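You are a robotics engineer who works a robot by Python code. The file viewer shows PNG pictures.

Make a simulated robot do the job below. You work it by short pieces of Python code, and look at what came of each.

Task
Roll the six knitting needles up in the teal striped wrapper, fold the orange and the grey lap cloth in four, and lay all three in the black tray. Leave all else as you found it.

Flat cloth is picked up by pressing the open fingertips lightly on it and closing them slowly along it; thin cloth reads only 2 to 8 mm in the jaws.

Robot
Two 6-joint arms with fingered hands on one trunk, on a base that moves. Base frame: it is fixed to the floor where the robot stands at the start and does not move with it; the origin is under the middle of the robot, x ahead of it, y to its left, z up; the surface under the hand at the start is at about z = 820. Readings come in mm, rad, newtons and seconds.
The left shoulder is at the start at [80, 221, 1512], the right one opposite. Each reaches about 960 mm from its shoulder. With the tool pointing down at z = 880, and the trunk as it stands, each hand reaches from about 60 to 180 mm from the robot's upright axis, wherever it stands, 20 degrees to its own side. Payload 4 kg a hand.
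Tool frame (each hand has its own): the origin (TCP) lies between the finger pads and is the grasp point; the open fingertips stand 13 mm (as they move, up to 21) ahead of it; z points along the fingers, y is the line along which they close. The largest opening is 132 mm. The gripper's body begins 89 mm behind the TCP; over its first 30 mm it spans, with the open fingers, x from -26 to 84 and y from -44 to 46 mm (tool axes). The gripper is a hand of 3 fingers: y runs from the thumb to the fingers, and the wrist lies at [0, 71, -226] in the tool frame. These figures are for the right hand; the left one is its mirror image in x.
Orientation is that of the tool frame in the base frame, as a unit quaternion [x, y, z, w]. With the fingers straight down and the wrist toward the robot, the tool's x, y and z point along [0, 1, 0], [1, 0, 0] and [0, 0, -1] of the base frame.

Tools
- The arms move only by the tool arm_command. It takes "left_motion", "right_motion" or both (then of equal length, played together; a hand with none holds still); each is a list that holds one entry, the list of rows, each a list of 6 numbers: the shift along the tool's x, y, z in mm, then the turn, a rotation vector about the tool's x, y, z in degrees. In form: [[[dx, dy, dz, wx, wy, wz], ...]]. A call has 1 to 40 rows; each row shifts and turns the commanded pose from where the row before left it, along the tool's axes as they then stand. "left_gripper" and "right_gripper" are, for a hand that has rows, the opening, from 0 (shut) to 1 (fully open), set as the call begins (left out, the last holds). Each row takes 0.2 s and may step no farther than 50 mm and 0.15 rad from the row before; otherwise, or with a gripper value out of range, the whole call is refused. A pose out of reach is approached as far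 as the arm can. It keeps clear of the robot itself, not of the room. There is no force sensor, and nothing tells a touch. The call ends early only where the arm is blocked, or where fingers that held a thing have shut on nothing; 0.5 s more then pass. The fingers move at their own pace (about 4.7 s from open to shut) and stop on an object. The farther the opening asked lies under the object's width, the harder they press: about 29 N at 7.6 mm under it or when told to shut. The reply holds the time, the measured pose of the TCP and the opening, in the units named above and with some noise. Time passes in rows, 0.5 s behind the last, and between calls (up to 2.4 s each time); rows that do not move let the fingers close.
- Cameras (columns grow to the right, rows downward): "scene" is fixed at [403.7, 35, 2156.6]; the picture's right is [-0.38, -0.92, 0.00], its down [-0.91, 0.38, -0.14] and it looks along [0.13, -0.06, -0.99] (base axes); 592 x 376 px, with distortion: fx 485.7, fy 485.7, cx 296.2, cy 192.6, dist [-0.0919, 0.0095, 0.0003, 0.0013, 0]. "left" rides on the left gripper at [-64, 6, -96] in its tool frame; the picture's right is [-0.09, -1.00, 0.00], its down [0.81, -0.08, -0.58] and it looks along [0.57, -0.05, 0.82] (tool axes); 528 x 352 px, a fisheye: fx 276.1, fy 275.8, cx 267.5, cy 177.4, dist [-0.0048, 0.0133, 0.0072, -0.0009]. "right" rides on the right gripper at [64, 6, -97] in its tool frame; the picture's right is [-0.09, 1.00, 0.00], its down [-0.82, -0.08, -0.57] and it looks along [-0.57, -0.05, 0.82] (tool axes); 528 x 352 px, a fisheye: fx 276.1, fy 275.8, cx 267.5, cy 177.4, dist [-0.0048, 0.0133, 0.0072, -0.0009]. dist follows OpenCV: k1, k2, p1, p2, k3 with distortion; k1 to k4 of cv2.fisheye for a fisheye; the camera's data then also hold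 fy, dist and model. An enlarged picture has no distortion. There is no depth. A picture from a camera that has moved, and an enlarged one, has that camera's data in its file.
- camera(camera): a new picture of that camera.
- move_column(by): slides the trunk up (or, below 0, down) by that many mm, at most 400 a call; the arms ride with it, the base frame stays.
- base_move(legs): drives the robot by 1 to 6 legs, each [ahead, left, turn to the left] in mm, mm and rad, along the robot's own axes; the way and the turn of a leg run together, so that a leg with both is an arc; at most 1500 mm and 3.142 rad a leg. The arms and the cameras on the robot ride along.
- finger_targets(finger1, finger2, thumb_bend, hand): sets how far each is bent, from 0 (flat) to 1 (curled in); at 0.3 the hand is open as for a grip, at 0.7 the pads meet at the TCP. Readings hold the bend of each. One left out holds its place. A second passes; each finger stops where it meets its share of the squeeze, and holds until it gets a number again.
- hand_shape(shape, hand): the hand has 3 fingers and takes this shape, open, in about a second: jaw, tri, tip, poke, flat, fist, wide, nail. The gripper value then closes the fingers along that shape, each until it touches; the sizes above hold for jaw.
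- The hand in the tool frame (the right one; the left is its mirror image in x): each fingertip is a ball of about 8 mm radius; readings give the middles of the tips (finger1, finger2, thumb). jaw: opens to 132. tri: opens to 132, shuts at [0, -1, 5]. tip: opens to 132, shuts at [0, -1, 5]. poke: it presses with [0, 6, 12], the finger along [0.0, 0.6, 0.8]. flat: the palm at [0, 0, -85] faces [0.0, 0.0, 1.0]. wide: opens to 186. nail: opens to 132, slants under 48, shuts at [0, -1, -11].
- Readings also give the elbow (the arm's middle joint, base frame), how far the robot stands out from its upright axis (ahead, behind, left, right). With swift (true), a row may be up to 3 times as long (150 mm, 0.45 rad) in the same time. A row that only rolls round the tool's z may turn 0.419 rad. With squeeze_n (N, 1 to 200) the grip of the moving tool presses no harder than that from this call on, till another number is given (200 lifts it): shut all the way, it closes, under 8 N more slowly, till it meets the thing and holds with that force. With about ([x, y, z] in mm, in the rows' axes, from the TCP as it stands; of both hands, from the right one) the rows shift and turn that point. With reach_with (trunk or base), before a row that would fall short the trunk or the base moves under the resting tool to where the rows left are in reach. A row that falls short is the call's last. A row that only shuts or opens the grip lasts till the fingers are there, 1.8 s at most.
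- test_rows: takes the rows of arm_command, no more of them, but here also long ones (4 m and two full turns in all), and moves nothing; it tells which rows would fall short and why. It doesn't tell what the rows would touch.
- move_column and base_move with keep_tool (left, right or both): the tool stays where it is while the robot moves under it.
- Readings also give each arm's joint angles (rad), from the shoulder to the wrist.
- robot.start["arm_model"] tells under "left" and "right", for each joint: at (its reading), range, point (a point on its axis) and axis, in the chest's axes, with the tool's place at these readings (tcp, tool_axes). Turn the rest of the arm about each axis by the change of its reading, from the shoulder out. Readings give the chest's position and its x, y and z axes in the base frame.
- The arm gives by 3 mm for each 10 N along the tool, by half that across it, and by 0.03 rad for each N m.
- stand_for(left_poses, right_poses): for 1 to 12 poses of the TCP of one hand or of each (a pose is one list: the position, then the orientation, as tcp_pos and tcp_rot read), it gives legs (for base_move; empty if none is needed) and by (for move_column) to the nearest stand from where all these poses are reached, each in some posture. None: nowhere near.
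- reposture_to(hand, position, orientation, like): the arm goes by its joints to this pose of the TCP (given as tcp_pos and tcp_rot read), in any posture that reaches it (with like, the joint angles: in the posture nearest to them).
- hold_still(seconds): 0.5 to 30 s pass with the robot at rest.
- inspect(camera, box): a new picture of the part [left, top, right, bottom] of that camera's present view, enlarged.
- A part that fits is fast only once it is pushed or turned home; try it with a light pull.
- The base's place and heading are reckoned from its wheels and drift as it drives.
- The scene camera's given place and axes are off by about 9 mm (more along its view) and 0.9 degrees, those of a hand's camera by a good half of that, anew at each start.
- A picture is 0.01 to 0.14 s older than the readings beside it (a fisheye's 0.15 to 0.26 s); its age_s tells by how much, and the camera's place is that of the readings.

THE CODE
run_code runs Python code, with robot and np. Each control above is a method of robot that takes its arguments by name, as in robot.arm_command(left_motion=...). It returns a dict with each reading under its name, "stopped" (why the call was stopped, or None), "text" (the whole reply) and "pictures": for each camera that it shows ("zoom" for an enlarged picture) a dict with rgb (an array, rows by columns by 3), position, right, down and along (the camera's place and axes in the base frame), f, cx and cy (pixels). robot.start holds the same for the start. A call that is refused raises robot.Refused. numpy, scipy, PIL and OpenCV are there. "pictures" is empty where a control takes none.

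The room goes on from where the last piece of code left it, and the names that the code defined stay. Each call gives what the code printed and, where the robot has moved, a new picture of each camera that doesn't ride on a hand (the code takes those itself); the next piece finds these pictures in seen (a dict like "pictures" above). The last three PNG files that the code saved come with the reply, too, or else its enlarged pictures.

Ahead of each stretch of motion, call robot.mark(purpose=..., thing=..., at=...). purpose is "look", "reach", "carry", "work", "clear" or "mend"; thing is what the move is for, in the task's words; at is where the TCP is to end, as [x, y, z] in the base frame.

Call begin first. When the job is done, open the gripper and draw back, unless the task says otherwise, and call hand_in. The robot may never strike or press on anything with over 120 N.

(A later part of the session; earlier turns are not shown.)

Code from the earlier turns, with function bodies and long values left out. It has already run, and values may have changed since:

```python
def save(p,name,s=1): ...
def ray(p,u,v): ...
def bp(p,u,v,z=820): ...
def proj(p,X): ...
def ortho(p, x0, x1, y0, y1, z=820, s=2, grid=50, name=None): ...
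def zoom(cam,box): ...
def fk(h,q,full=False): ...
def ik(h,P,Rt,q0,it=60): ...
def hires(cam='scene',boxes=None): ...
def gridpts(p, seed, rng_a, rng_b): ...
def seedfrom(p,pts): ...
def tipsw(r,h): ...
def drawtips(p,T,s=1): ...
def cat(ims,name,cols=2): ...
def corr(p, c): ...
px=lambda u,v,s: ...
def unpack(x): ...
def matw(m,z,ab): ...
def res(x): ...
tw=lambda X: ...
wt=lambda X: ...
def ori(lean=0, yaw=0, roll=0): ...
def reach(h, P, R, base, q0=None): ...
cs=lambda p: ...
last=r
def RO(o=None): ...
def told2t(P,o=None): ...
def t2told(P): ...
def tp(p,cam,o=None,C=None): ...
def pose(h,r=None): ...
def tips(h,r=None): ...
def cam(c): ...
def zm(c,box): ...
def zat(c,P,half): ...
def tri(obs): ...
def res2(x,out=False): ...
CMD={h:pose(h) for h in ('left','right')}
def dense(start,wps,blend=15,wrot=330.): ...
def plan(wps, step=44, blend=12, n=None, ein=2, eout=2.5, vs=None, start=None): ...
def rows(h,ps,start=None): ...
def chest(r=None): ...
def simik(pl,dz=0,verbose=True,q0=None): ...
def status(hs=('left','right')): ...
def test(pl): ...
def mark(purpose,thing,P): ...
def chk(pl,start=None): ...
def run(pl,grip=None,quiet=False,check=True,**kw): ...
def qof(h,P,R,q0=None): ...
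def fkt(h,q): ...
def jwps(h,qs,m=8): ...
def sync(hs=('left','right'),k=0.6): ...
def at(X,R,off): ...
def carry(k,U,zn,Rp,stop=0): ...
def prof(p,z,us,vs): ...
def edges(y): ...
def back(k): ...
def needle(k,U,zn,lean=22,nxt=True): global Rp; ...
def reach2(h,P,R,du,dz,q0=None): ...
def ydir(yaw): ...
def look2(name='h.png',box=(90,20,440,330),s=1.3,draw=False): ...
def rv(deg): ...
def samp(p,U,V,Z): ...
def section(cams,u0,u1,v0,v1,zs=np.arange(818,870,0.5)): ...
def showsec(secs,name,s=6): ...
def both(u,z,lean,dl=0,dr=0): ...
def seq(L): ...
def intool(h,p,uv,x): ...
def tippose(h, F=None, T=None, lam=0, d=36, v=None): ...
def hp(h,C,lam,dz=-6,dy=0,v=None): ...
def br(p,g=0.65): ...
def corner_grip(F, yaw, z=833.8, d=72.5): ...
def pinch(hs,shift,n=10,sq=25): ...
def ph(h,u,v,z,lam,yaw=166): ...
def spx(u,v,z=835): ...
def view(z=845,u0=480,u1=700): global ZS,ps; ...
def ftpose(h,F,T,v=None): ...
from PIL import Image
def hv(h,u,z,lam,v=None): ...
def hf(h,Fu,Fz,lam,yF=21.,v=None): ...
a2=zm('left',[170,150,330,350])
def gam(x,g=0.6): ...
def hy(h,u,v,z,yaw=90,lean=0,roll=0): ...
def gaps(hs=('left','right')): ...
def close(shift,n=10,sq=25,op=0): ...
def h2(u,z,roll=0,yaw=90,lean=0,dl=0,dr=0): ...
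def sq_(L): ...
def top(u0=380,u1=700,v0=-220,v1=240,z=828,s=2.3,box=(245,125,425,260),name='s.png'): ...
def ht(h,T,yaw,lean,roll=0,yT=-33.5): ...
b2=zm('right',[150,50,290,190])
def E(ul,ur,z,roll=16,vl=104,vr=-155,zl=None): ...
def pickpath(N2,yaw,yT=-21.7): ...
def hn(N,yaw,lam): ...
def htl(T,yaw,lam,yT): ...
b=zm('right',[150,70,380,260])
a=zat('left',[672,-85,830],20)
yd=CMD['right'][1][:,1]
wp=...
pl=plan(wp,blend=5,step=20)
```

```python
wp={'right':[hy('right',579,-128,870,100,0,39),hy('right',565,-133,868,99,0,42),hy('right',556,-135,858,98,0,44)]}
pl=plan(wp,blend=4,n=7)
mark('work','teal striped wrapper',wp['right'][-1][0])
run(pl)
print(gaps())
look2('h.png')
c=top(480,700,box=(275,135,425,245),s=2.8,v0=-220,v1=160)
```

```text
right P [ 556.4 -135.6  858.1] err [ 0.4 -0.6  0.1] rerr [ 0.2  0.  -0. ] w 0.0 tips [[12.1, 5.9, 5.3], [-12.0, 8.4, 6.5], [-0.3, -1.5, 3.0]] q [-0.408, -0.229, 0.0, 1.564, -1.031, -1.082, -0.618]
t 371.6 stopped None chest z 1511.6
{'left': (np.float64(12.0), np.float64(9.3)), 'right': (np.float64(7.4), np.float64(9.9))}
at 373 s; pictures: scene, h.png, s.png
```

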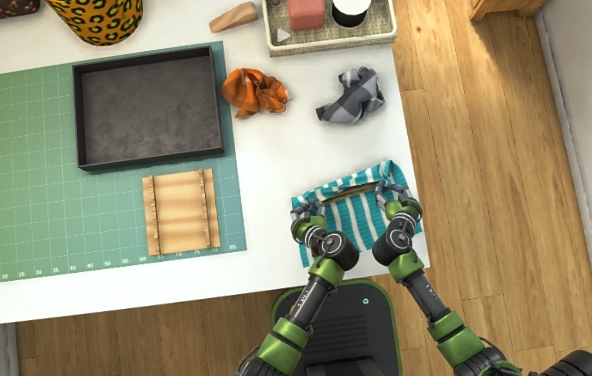

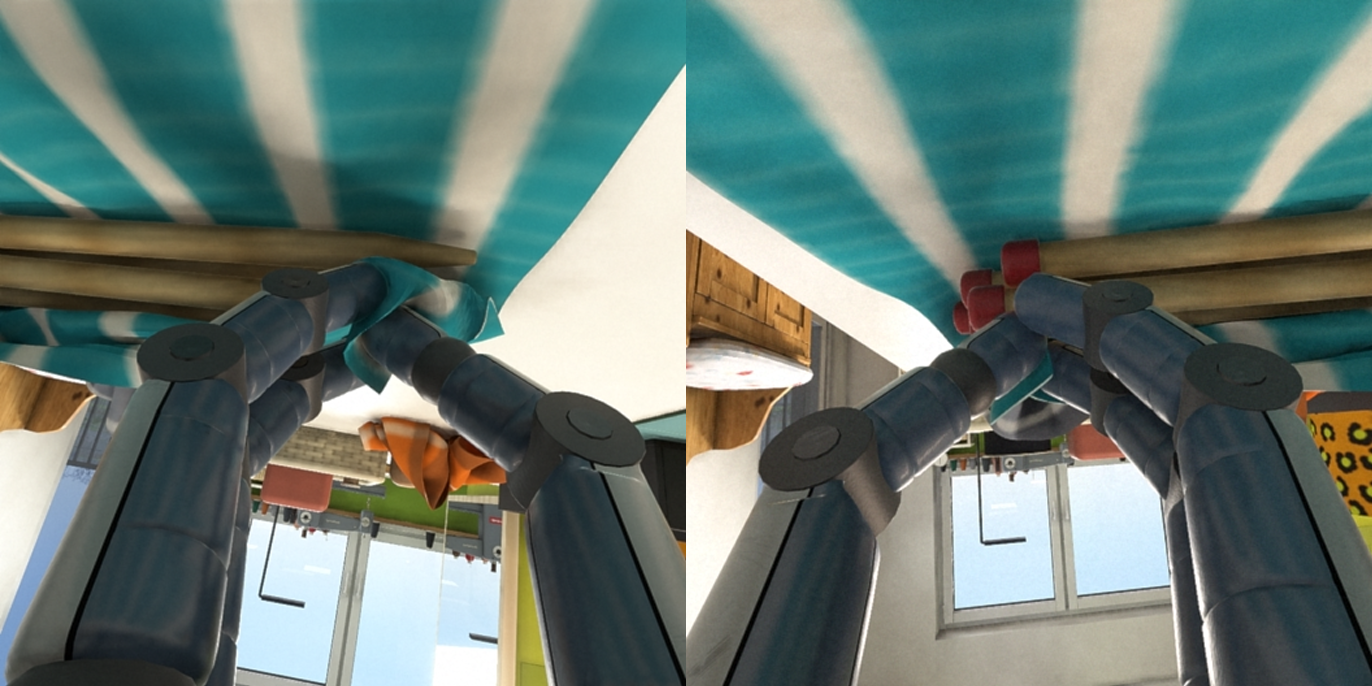

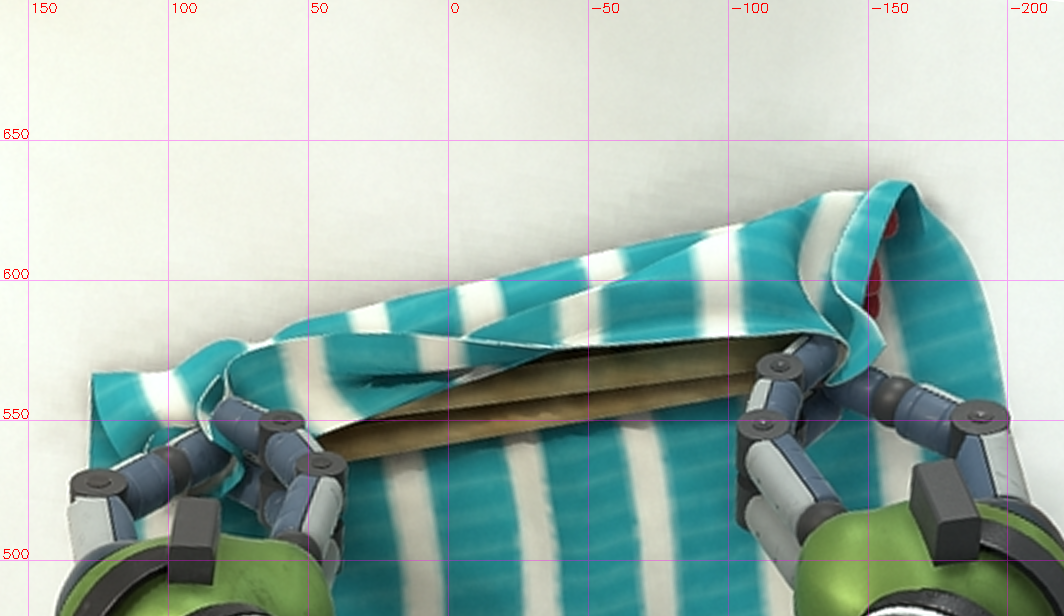

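```python
wp={'left':[hy('left',531,83,852,93,6,38),hy('left',505,86,850,90,5,36),hy('left',440,92,885,85,3,15),hy('left',400,92,880,82,2,4)],
    'right':[hy('right',553,-136,855,98,0,44),hy('right',527,-140,852,98,0,40),hy('right',470,-160,885,98,0,15),hy('right',435,-168,880,98,0,4)]}
pl1=plan({h:[w[0]] for h,w in wp.items()},n=4)
mark('clear','teal striped wrapper',wp['left'][-1][0])
run(pl1,{'left':51,'right':51},squeeze_n=25,quiet=True)
pl=plan({h:w[1:] for h,w in wp.items()},blend=12,step=32)
simik(pl)
run(pl)
look2('h.png')
c=top(340,700,box=(255,135,435,295),s=2.4,v0=-230,v1=200)
```

```text
left n 10 max err 9.2 at 9 qmin [-0.73 -0.14  0.    1.51 -0.84 -2.01 -0.83] qmax [-0.7  -0.12  0.    1.73 -0.52 -1.44 -0.49] dq 0.08
right n 10 max err 0.1 at 0 qmin [-0.42 -0.28  0.    1.56 -1.02 -1.65 -1.39] qmax [-0.34 -0.24  0.    1.83 -0.7  -1.09 -0.63] dq 0.13
left hand would fall short row 9 (row 9: joint 5 at its end (1 is at the shoulder); short by 3.0 mm and 0.017 rad; the last pose is in reach with the trunk moved by 50.0 mm; with reach_with the robot looks for a place from which the rows are in reach)
Traceback (most recent call last):
  File "code128", line 8, in <module>
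    run(pl)
    ~~~^^^^
  File "code16", line 11, in run
    if check and not chk(pl): raise RuntimeError('would fall short')
                              ^^^^^^^^^^^^^^^^^^^^^^^^^^^^^^^^^^^^^^
RuntimeError: would fall short
at 375 s; pictures: scene
```

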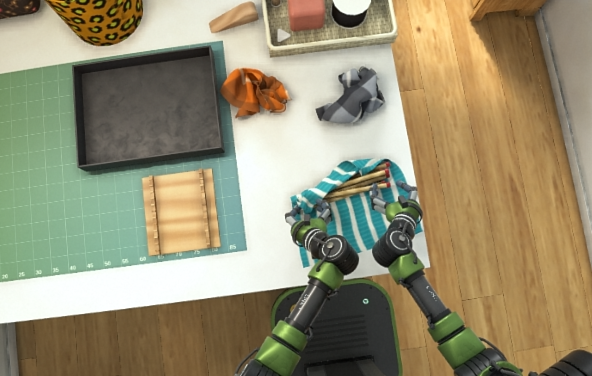

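```python
look2('h.png')
c=top(480,700,box=(275,135,425,245),s=2.8,v0=-220,v1=160)
status()
```

```text
left P [530.6  82.7 853.2] err [-0.4 -0.3  1.2] rerr [-0.1 -0.1 -0.2] w 44.7 tips [[-12.3, 28.6, 5.4], [11.8, 27.7, 4.9], [-0.1, -31.1, 4.1]] q [-0.691, -0.12, 0.0, 1.515, -0.852, -1.421, -0.497]
right P [ 553.2 -136.3  854.8] err [ 0.2 -0.3 -0.2] rerr [ 0.2  0.  -0. ] w 50.7 tips [[12.2, 32.9, 5.3], [-12.3, 32.7, 4.9], [0.2, -35.3, 3.5]] q [-0.41, -0.234, 0.0, 1.559, -1.035, -1.079, -0.607]
t 374.2 stopped None chest z 1511.6
at 375 s; pictures: h.png, s.png
```

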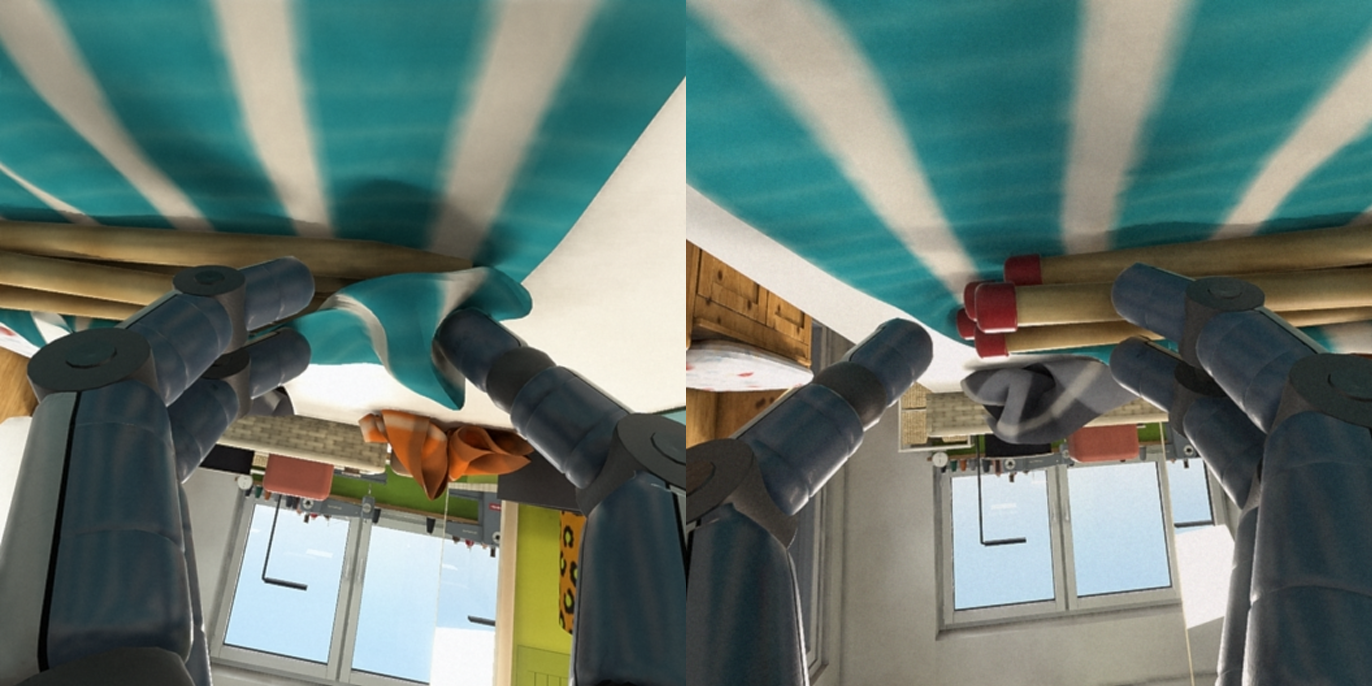

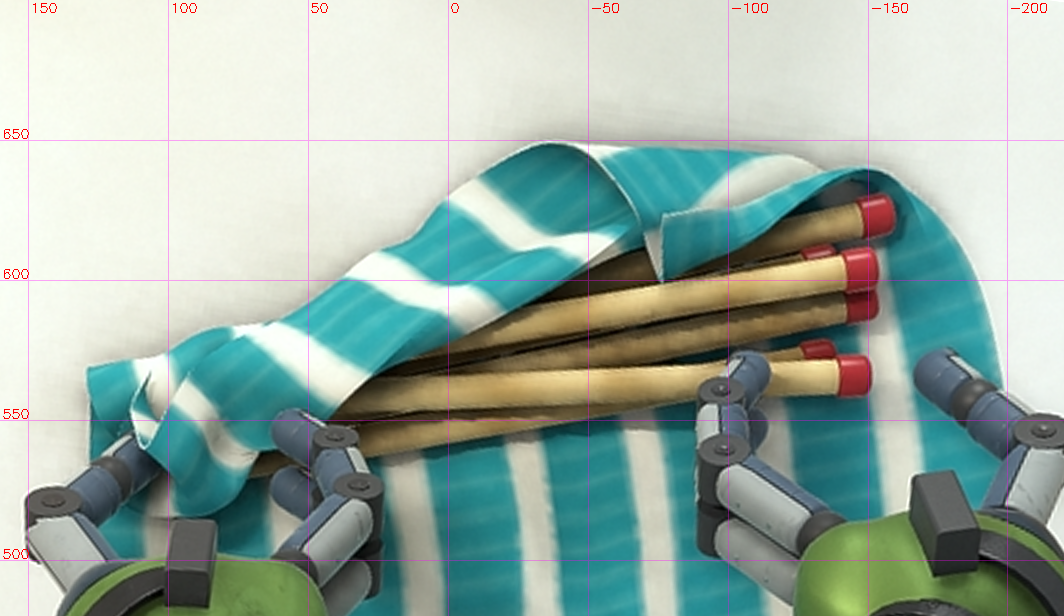

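```python
C0=c
wp={'left':[hy('left',512,86,856,93,5,36),hy('left',500,98,890,110,0,24),hy('left',525,108,912,150,0,6),hy('left',545,110,912,172,0,0)],
    'right':[hy('right',538,-137,860,98,0,42),hy('right',535,-130,892,112,0,26),hy('right',575,-105,912,150,0,8),hy('right',600,-88,912,178,0,0)]}
pl=plan(wp,blend=12,step=40)
simik(pl)
mark('mend','teal striped wrapper',wp['right'][-1][0])
run(pl,{'left':40,'right':40})
a=zm('left',[130,40,400,260]); b=zm('right',[128,40,398,260])
cat([np.array(Image.fromarray(x['rgb']).resize((792,int(792*x['rgb'].shape[0]/x['rgb'].shape[1])),Image.LANCZOS)) for x in (a,b)],'h.png')
print(a['rgb'].shape)
c=top(480,700,box=(275,135,425,245),s=2.8,v0=-220,v1=160)
```

```text
left n 17 max err 0.1 at 0 qmin [-0.69 -0.18  0.    1.52 -0.84 -1.47 -2.52] qmax [-0.4  -0.04  0.    1.78 -0.39 -1.1  -0.52] dq 0.17
right n 17 max err 0.1 at 0 qmin [-0.41 -0.26  0.    1.57 -1.02 -1.17 -2.78] qmax [-0.27  0.08  0.    1.77 -0.23 -1.01 -0.64] dq 0.2
left P [544.7 110.4 912.8] err [-0.3  0.4  0.8] rerr [-0.3 -0.4  0.2] w 37.8 tips [[-12.4, 26.9, 5.5], [11.8, 27.9, 6.1], [0.0, -28.7, 4.1]] q [-0.407, -0.056, 0.0, 1.747, -0.391, -1.096, -2.51]
right P [599.9 -88.  912. ] err [-0.1  0.  -0. ] rerr [-0.1 -0.2  0.2] w 40.5 tips [[12.1, 27.8, 4.5], [-12.0, 28.1, 4.6], [0.6, -29.5, 4.4]] q [-0.283, 0.061, 0.0, 1.616, -0.234, -1.011, -2.78]
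t 378.9 stopped None chest z 1511.6
(528, 528, 3)
at 379 s; pictures: scene, h.png, s.png
```

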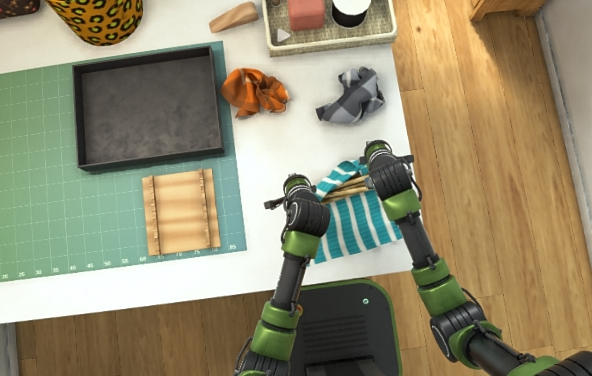

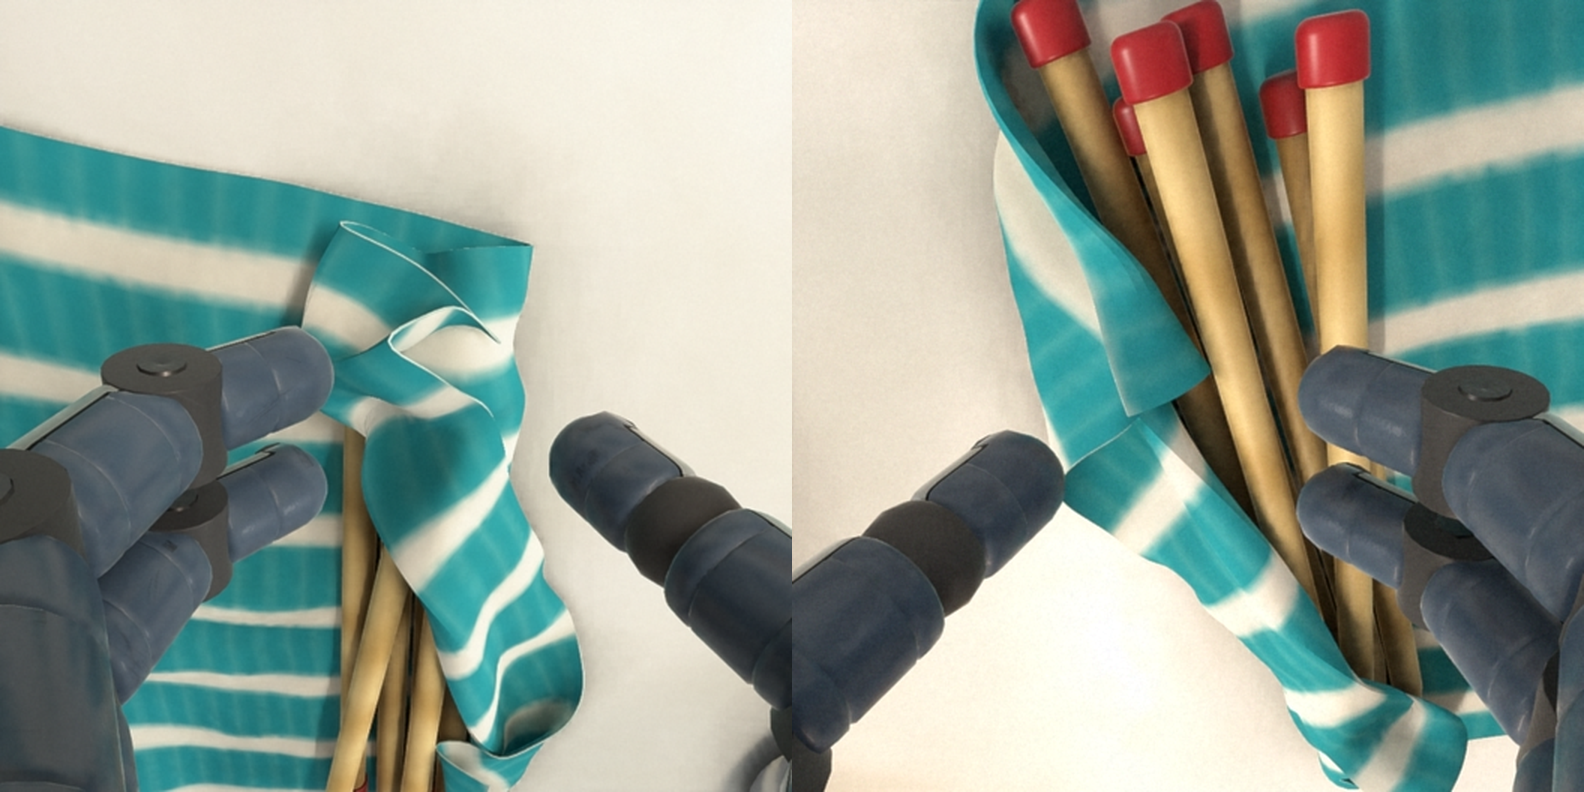

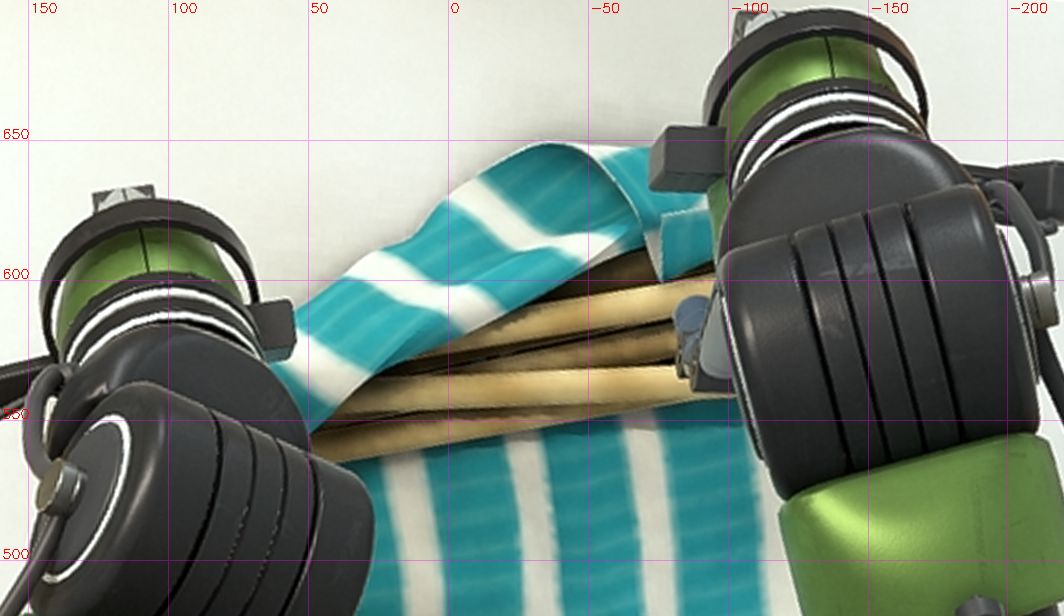

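```python
k=528/792
def T2(p,uv,uo,vo,z0=828,C=None):
    C=C0 if C is None else C
    return tri([(p,uv),(C,tuple(proj(C,np.array([uo,vo,z0]))))])
for nm,p,uv,o in (('Rcorner',b,(1208-792,375),(599.5,-77)),('Rcrest',b,(1127-792,416),(623,-77)),('Rfar',b,(1065-792,472),(649,-42)),
                  ('Lcorner',a,(497,342),(568,107)),('Lnear',a,(342,222),(515,112)),('Lpleat',a,(390,345),(542,108)),('Lfar',a,(530,245),(569,129))):
    print(nm,T2(p,(uv[0]*k,uv[1]*k),*o))
a2=zat('left',[548,105,845],17); b2=zat('right',[610,-80,845],20)
cat([a2['rgb'],b2['rgb']],'h.png')
Image.fromarray(np.array(ortho(C0,495,600,40,145,z=828,s=8,grid=10))).save('s.png')
```

```text
Traceback (most recent call last):
  File "code131", line 7, in <module>
    print(nm,T2(p,(uv[0]*k,uv[1]*k),*o))
             ~~^^^^^^^^^^^^^^^^^^^^^^^^
  File "code131", line 4, in T2
    return tri([(p,uv),(C,tuple(proj(C,np.array([uo,vo,z0]))))])
  File "code13", line 5, in tri
    d=ray(p,*uv)[0]; M_=np.eye(3)-np.outer(d,d); w=1/ (0.3 if np.linalg.norm(p['position'][2])<2000 else 0.5)**2
      ~~~^^^^^^^
TypeError: ray() missing 1 required positional argument: 'v'
at 379 s; pictures: none, as the robot has not moved
```

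```python
def T2(p,uv,uo,vo,z0=828,C=None):
    C=C0 if C is None else C
    return tri([(p,uv),(C,tuple(np.ravel(proj(C,np.array([uo,vo,z0])))))])
for nm,p,uv,o in (('Rcorner',b,(1208-792,375),(599.5,-77)),('Rcrest',b,(1127-792,416),(623,-77)),('Rfar',b,(1065-792,472),(649,-42)),
                  ('Lcorner',a,(497,342),(568,107)),('Lnear',a,(342,222),(515,112)),('Lpleat',a,(390,345),(542,108)),('Lfar',a,(530,245),(569,129))):
    print(nm,T2(p,(uv[0]*k,uv[1]*k),*o))
a2=zat('left',[548,105,845],30); b2=zat('right',[610,-80,845],30)
cat([a2['rgb'],b2['rgb']],'h.png')
Image.fromarray(np.array(ortho(C0,495,600,40,145,z=828,s=8,grid=10))).save('s.png')
```

```text
Rcorner (array([596.96 , -74.471, 843.304]), [np.float64(0.006908524751157884), np.float64(0.01919034653098518)])
Rcrest (array([617.657, -72.236, 856.86 ]), [np.float64(0.0019402887553897018), np.float64(0.00538969098715275)])
Rfar (array([646.33 , -41.267, 830.48 ]), [np.float64(0.7719753244154511), np.float64(2.144375901153613)])
Lcorner (array([563.307, 106.709, 843.196]), [np.float64(0.9300893211051257), np.float64(2.583581447513791)])
Lnear (array([516.696, 112.389, 789.226]), [np.float64(0.9456845697539733), np.float64(2.6269015826500723)])
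Lpleat (array([534.276, 109.315, 867.432]), [np.float64(1.0197542865217644), np.float64(2.832650795894042)])
Lfar (array([567.7  , 128.143, 824.357]), [np.float64(0.7148206642064432), np.float64(1.9856129561294502)])
at 379 s; pictures: h.png, s.png
```

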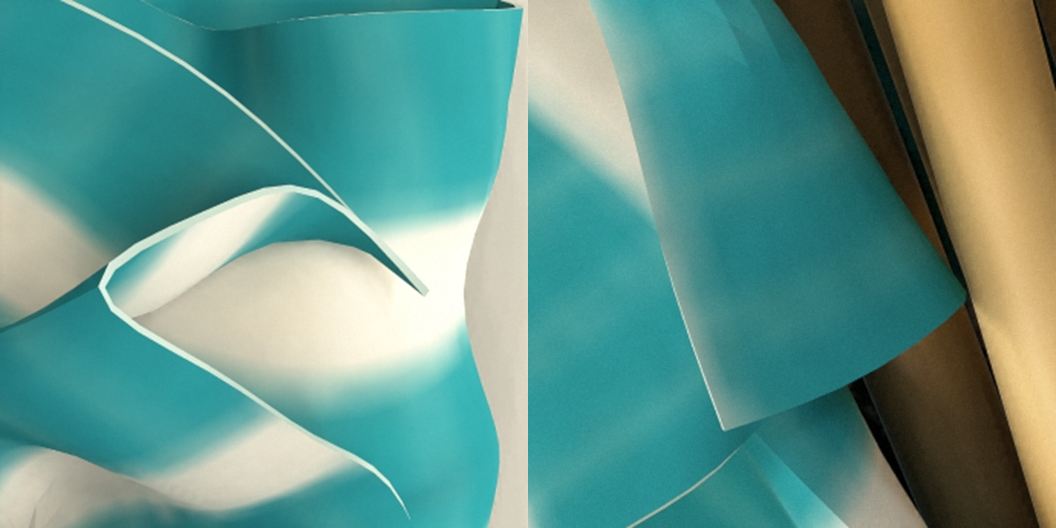

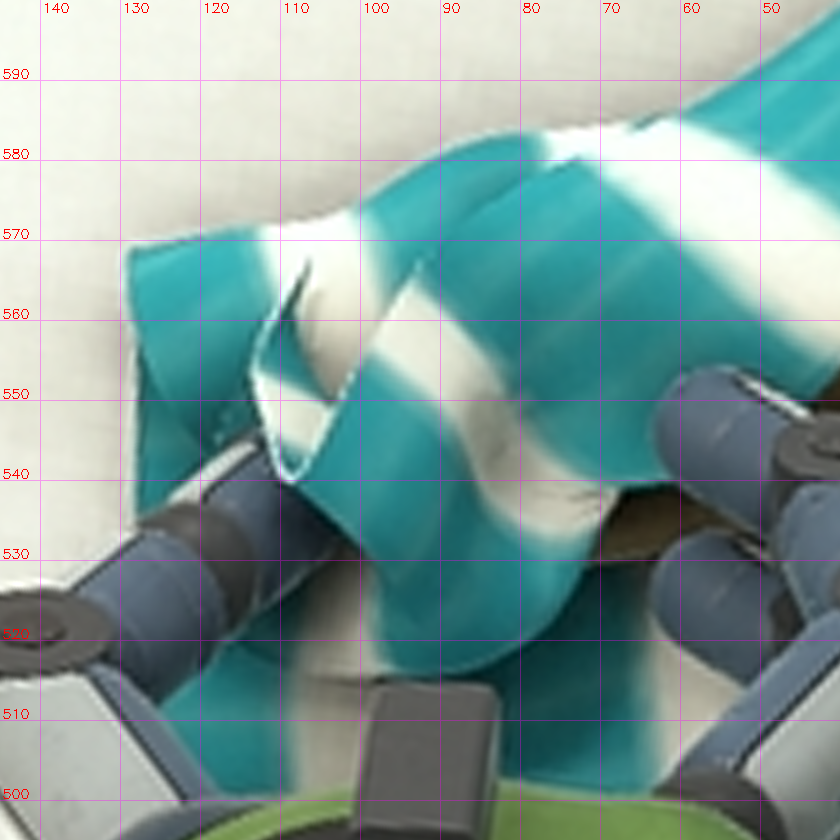

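```python
def hft(h,F,T,v,yaw=180):
    F=np.array(F,float);T=np.array(T,float)
    lam=np.degrees(np.arctan2(F[1]-T[1],T[0]-F[0])); R=ori(lam,-yaw if h=='left' else yaw)
    M=np.array([(F[0]+T[0])/2,v,(F[1]+T[1])/2]); return (M-R@np.array([0,0,4.4]),R)
wp={'left':[hft('left',(527,885),(578,878),101,176),hft('left',(527,862),(577,853),100,178)],
    'right':[hft('right',(591,885),(637,877),-83,183),hft('right',(591,861),(636,851.5),-82,184)]}
pl=plan(wp,blend=8,n=6)
mark('reach','teal striped wrapper',wp['right'][-1][0])
run(pl,{'left':34,'right':30})
look2('h0.png')
close({'left':(-7,0,2),'right':(-9,0,2.5)},n=8,sq=15)
look2('h.png')
```

```text
left P [552.5 100.6 862.7] err [-0.3  0.6  0.9] rerr [-0.1 -0.3  0. ] w 33.9 tips [[-11.5, 24.7, 4.0], [12.3, 24.9, 4.9], [-0.6, -25.7, 3.6]] q [-0.361, 0.072, 0.0, 1.487, -0.225, -1.079, -2.677]
right P [614.4 -81.7 860.4] err [-0.   0.2 -0.2] rerr [ 0.  -0.1  0. ] w 30.6 tips [[11.9, 22.4, 4.5], [-12.1, 22.9, 5.0], [0.2, -23.3, 4.1]] q [-0.25, 0.243, 0.0, 1.264, -0.094, -1.021, -2.941]
t 380.5 stopped None chest z 1511.6
left P [545.6  99.8 864.2] err [-0.2 -0.2  0.4] rerr [-0.2 -0.3  0.1] w 0.0 tips [[-11.7, 2.8, 6.7], [11.9, 3.8, 5.2], [0.7, -4.7, 4.7]] q [-0.368, 0.054, 0.0, 1.511, -0.229, -1.086, -2.669]
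right P [605.7 -82.  862.7] err [ 0.3 -0.  -0.4] rerr [ 0.1 -0.1  0. ] w 0.0 tips [[11.7, 2.4, 5.1], [-11.8, 2.4, 6.3], [-0.2, -1.6, 4.1]] q [-0.253, 0.216, 0.0, 1.306, -0.094, -1.037, -2.939]
t 384.4 stopped None chest z 1511.6
gaps {'left': (np.float64(7.5), np.float64(8.5)), 'right': (np.float64(4.0), np.float64(4.0))}
at 385 s; pictures: scene, h0.png, h.png
```

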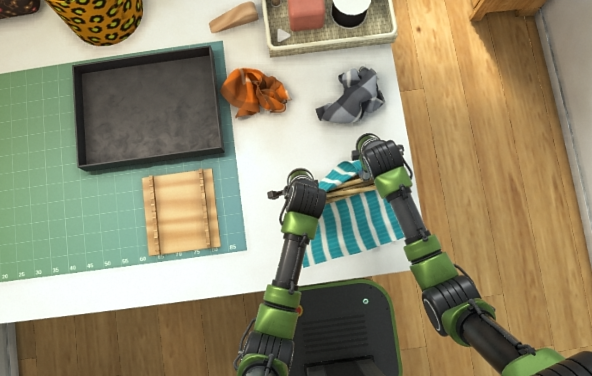

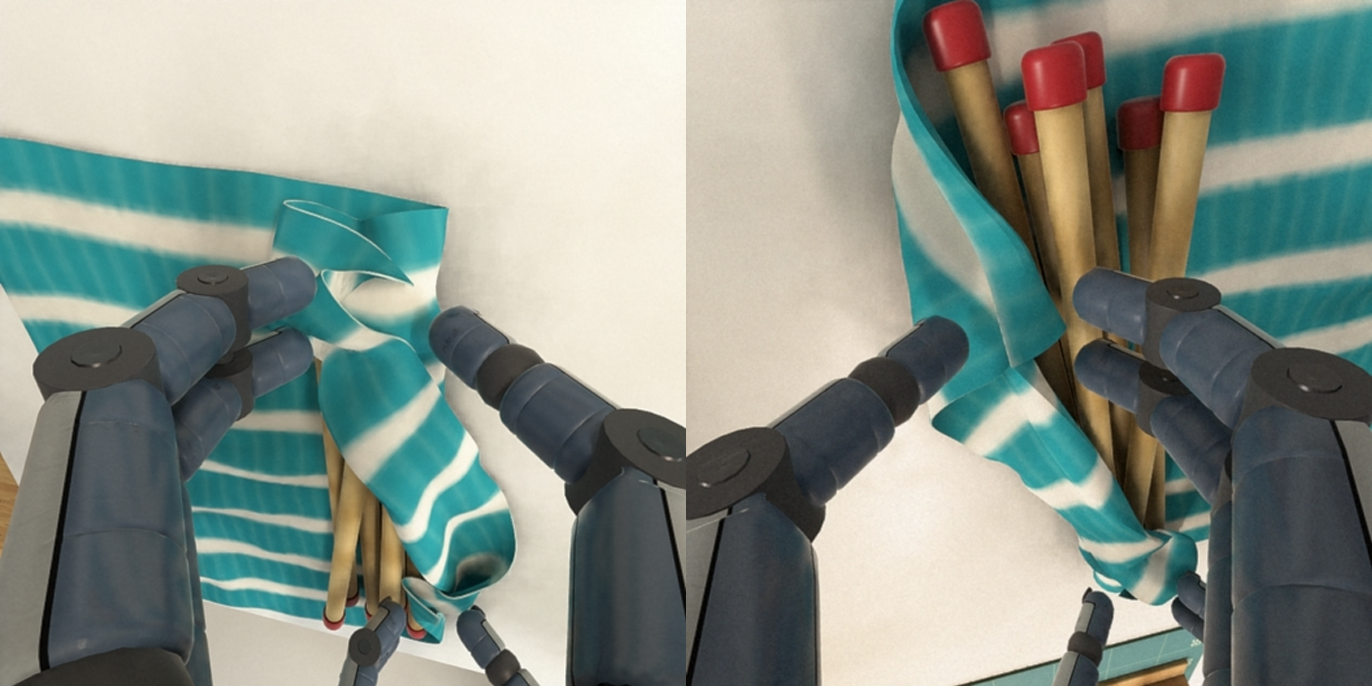

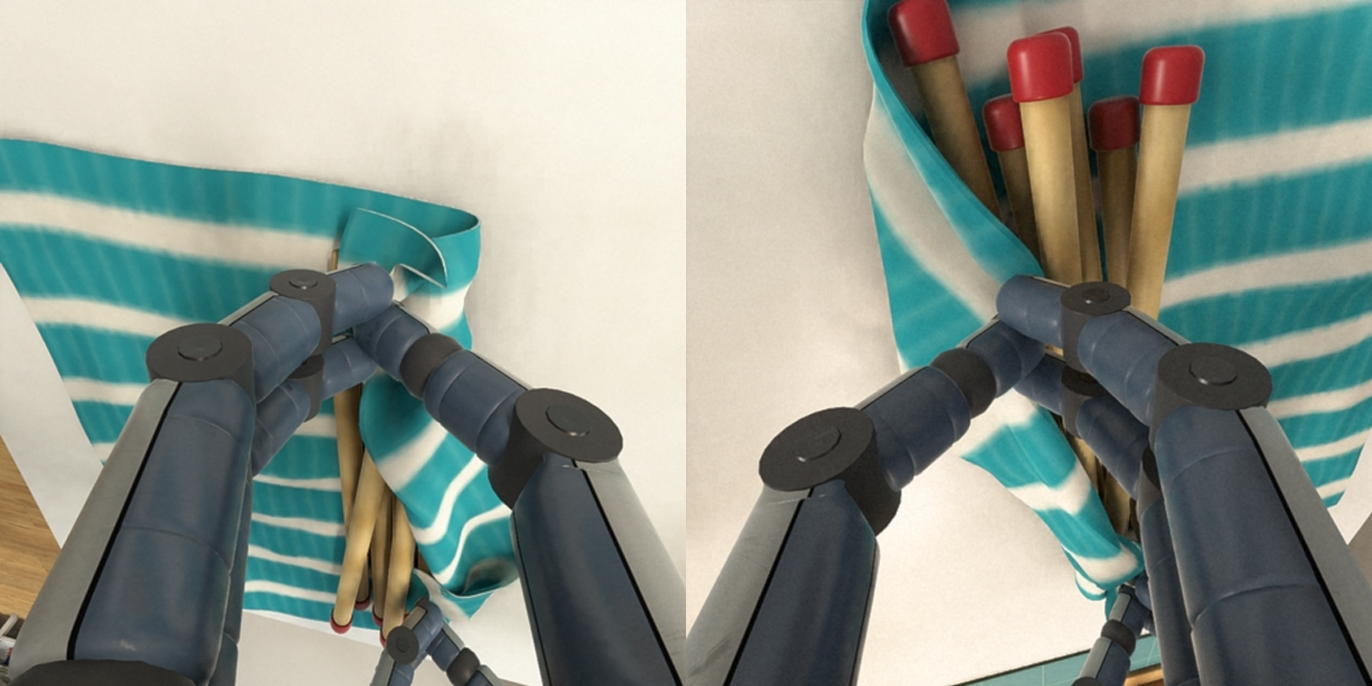

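```python
a2=zat('left',[606,-82,850],24); b2=zat('right',[606,-82,850],36); b3=zat('right',[546,100,852],24); a3=zat('left',[546,100,852],36)
cat([a2['rgb'],b2['rgb'],b3['rgb'],a3['rgb']],'h.png')
```

```text
at 385 s; pictures: h.png
```

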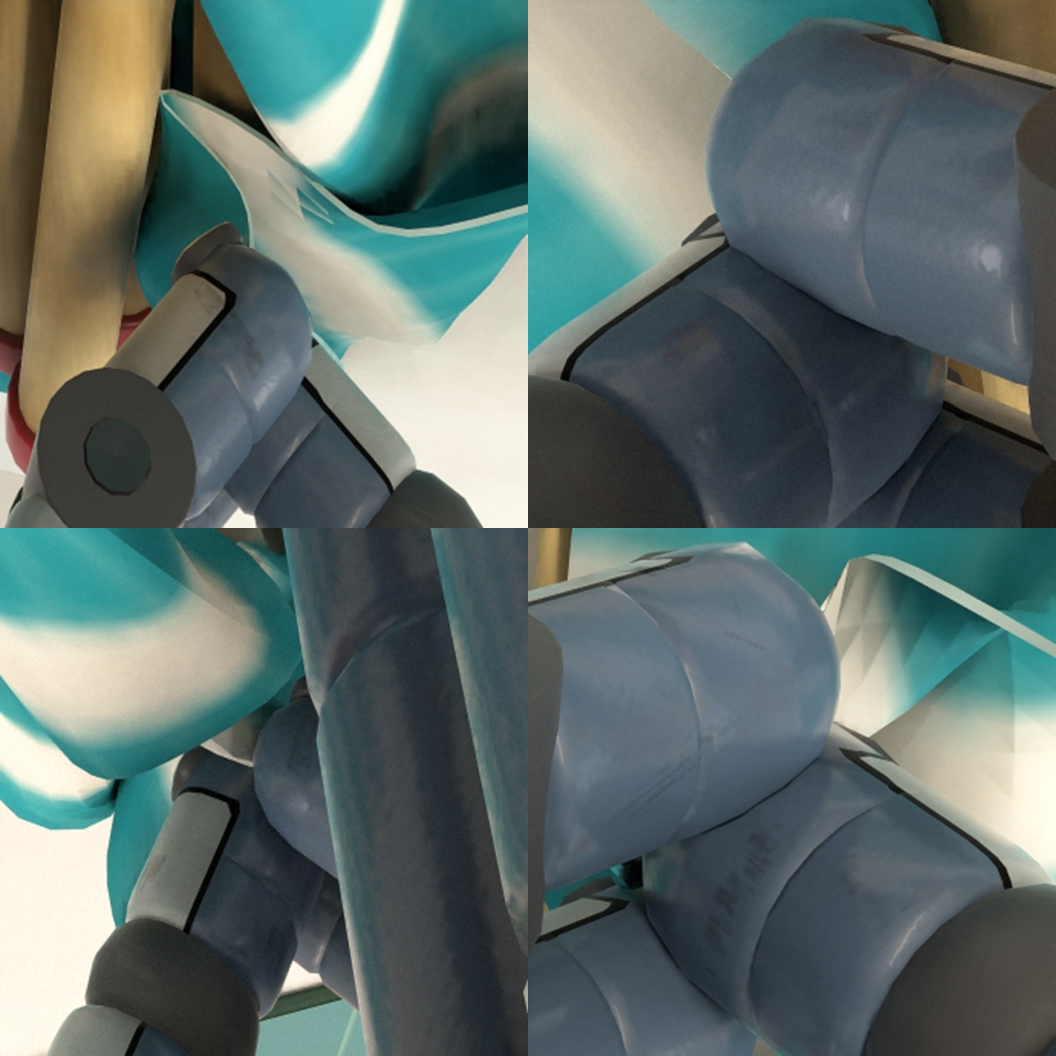

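```python
wp={'right':[hft('right',(597,868),(636,862),-85,184),hft('right',(600,864),(646,850),-86,184),hft('right',(603,861),(646,835),-86,184)]}
pl=plan(wp,blend=4,n=8,ein=3)
simik(pl)
mark('mend','teal striped wrapper',wp['right'][-1][0])
run(pl,{'right':34},squeeze_n=25)
look2('h0.png')
wp={'right':[hft('right',(602,861),(631,836),-86,184),hft('right',(601,861),(620,842),-86,184),hft('right',(601,860),(611,849),-86,184)]}
pl=plan(wp,blend=2,n=14,ein=1,eout=1)
pl={'right':list(pl['right'])+[pl['right'][-1]]*3}
simik(pl)
run(pl,{'right':0},squeeze_n=7)
print(gaps())
look2('h.png')
```

```text
right n 8 max err 0.1 at 1 qmin [-0.25  0.23  0.    0.61 -0.1  -1.11 -3.  ] qmax [-0.21  0.62  0.    1.3  -0.02 -1.   -2.94] dq 0.16
right P [626.8 -85.9 851.4] err [-0.  -0.1 -0.4] rerr [-0.  -0.2  0.1] w 34.5 tips [[11.6, 25.8, 4.1], [-11.8, 25.5, 5.3], [0.9, -26.6, 4.1]] q [-0.213, 0.586, 0.0, 0.684, -0.024, -1.114, -2.998]
t 386.6 stopped None chest z 1511.6
right n 17 max err 58.0 at 5 qmin [-0.21  0.63  0.    0.16 -0.02 -1.14 -3.  ] qmax [-0.2   0.85  0.    0.59  0.02 -1.   -3.  ] dq 0.15
right P [610.3 -86.8 858.2] err [ 1.  -1.   0.7] rerr [ 0.2 -7.1 -0. ] w 0.0 tips [[11.5, 4.6, 4.6], [-12.5, 5.2, 6.5], [0.3, -6.1, 4.5]] q [-0.211, 0.833, 0.0, 0.194, -0.005, -1.035, -3.007]
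t 390.2 stopped None chest z 1511.5
{'left': (np.float64(7.5), np.float64(8.5)), 'right': (np.float64(10.7), np.float64(11.3))}
at 391 s; pictures: scene, h0.png, h.png
```

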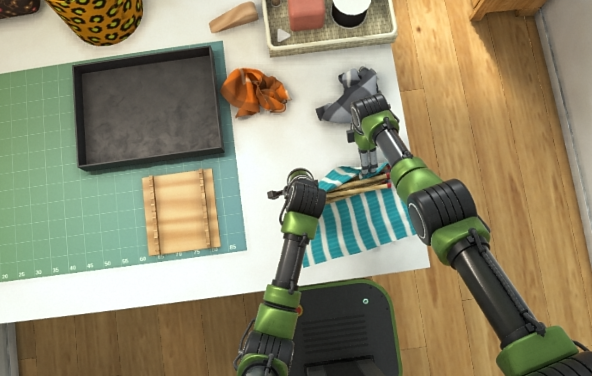

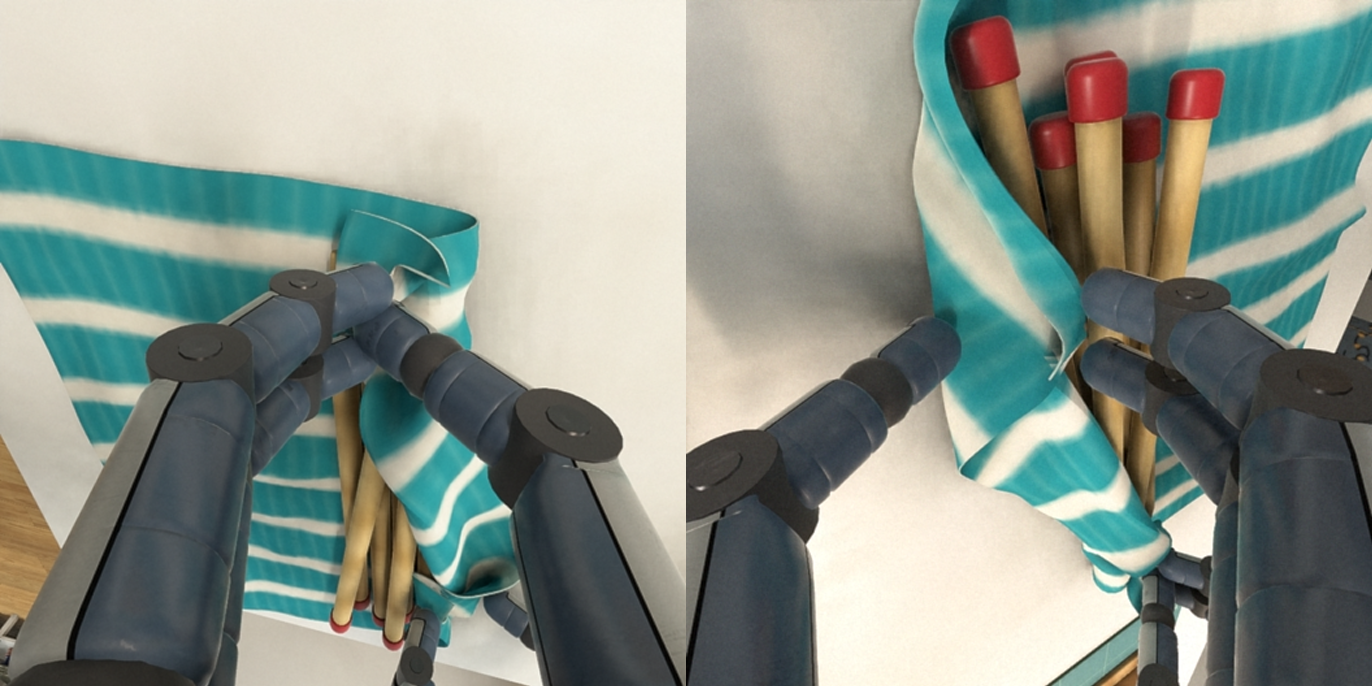

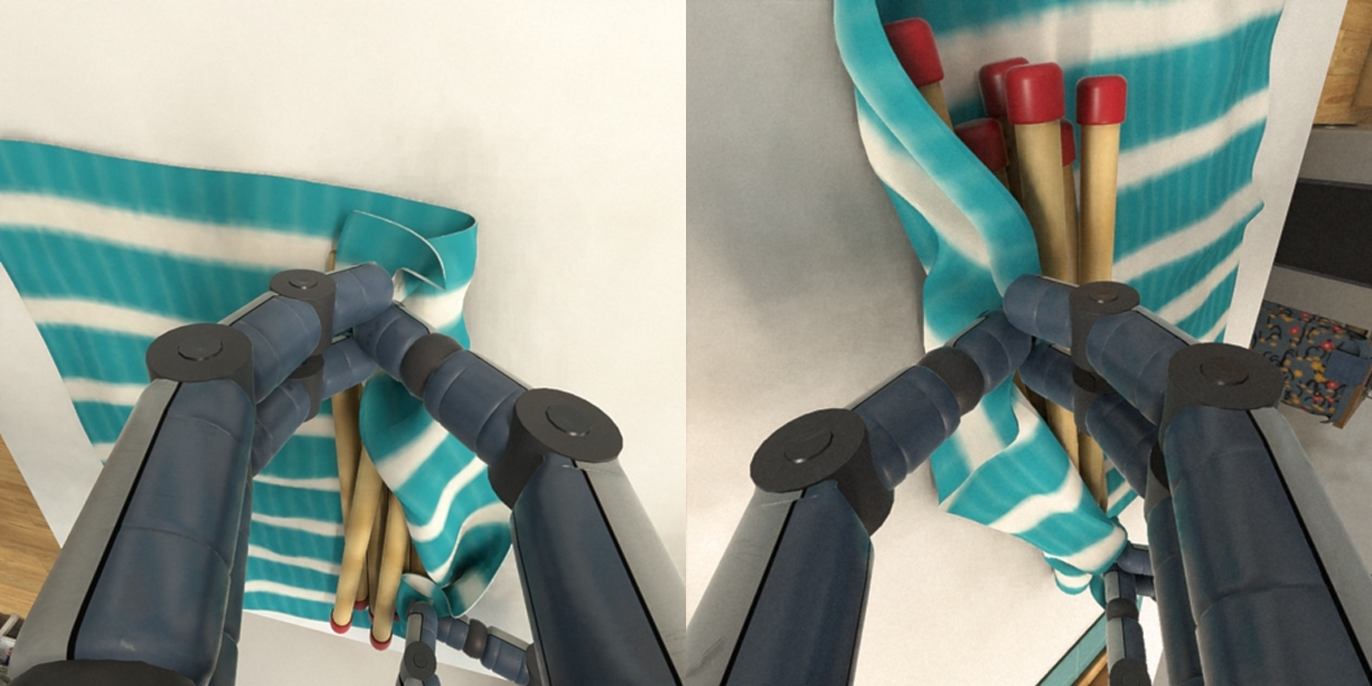

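```python
a2=zat('left',[608,-86,852],24); b2=zat('right',[608,-86,853],36)
cat([a2['rgb'],b2['rgb']],'h.png')
print(last['text'])
```

```text
time_s: 390.2
left_tcp_pos: [554.2, -54.1, 864.3]
left_tcp_rot: [-0.616, 0.783, 0.067, -0.055]
left_grip_width: 0.0
left_shape: jaw
left_bend: [0.72, 0.71, 0.7]
left_fingertips: [[-11.7, 2.8, 6.7], [11.9, 3.8, 5.2], [0.7, -4.7, 4.7]]
left_joint angles: [-0.368, 0.052, 0.0, 1.517, -0.229, -1.087, -2.669]
left_elbow: [250.0, 163.0, 1139.0]
right_tcp_pos: [565.7, -251.5, 858.2]
right_tcp_rot: [-0.591, 0.728, 0.268, -0.221]
right_grip_width: 0.0
right_shape: jaw
right_bend: [0.71, 0.7, 0.7]
right_fingertips: [[11.5, 4.6, 4.6], [-12.5, 5.2, 6.5], [0.3, -6.1, 4.5]]
right_joint angles: [-0.211, 0.833, 0.0, 0.194, -0.005, -1.035, -3.007]
right_elbow: [382.0, -249.0, 1287.0]
right joints allow a turn about the tool's z of: [0.0, 0.0]
trunk travel left (down, up): [-764.0, 76.0]
robot x, y, heading: [67.1, 10.1, -0.282]
stands out: [700.0, 290.0, 310.0, 310.0]
chest position: [69.8, 6.8, 1511.5]
chest axes: [[0.9599, -0.2802, -0.0029], [0.2802, 0.9599, -0.0001], [0.0028, -0.0007, 1.0]]
at 391 s; pictures: h.png
```

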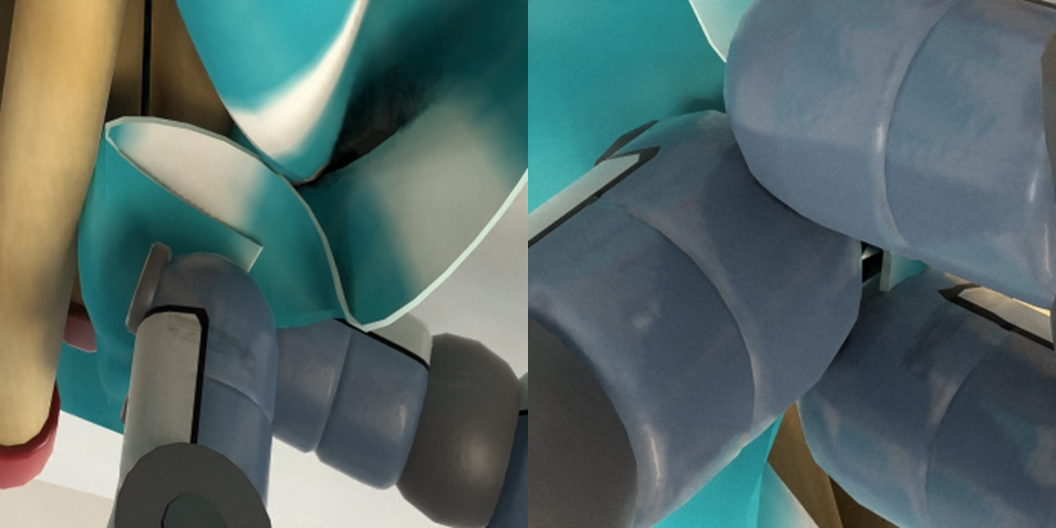

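```python
sync(('right',),None) if False else None
CMD['right']=pose('right')
def hT(h,T,lam,yT,yaw=180):
    R=ori(lam,-yaw if h=='left' else yaw); return (np.array(T,float)-R@np.array([0,yT,4.]),R)
wp={'right':[hT('right',(618,-78,868),30,-6,183),hT('right',(636,-42,860),14,-6,182),hT('right',(638,-38,838),10,-6,182),hT('right',(639,-38,829.8),10,-6,182)],
    'left':[hv('left',546,878,8,100),hv('left',548,890,4,105),hv('left',548,895,2,105),hv('left',548,896,2,105)]}
pl=plan(wp,blend=4,n=10)
simik(pl)
mark('mend','teal striped wrapper',wp['right'][-1][0])
run(pl,{'left':36},squeeze_n=15)
look2('h0.png')
wp={'right':[hT('right',(660,-44,829.8),9,-6,182),hT('right',(688,-52,829.8),8,-6,182)]}
pl=plan(wp,blend=4,n=7)
mark('work','teal striped wrapper',wp['right'][-1][0])
run(pl)
look2('h.png')
c=top(480,740,box=(275,120,425,245),s=2.8,v0=-220,v1=160)
```

```text
right n 10 max err 0.4 at 0 qmin [-0.33  0.35  0.    0.21 -0.18 -1.22 -3.  ] qmax [-0.21  0.82  0.    1.08 -0.01 -0.88 -2.77] dq 0.39
left n 10 max err 0.1 at 7 qmin [-0.38 -0.02  0.    1.5  -0.27 -1.09 -2.71] qmax [-0.37  0.06  0.    1.67 -0.22 -1.04 -2.68] dq 0.03
right P [632.2 -38.5 837.2] err [-1.6 -0.3  2.4] rerr [0.2 0.2 0.1] w 0.0 tips [[11.2, 1.5, 3.8], [-12.5, 5.2, 6.5], [0.0, -4.3, 4.6]] q [-0.33, 0.333, 0.0, 1.063, -0.175, -0.899, -2.784]
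left P [547.8 105.4 897. ] err [-0.2  0.4  1. ] rerr [ 0.  -0.4 -0.1] w 36.3 tips [[-12.0, 25.9, 4.6], [11.7, 26.3, 5.2], [-0.8, -26.9, 4.2]] q [-0.386, -0.035, 0.0, 1.686, -0.281, -1.035, -2.681]
t 393.4 stopped None chest z 1511.6
right P [680.4 -52.7 836.6] err [-2.3 -0.5  2. ] rerr [0.2 0.3 0.1] w 0.0 tips [[11.2, 1.5, 3.8], [-12.5, 5.2, 6.5], [0.0, -4.3, 4.6]] q [-0.279, 0.461, 0.0, 0.86, -0.168, -0.784, -2.822]
t 395.4 stopped None chest z 1511.6
at 396 s; pictures: scene, h0.png, h.png, s.png
```

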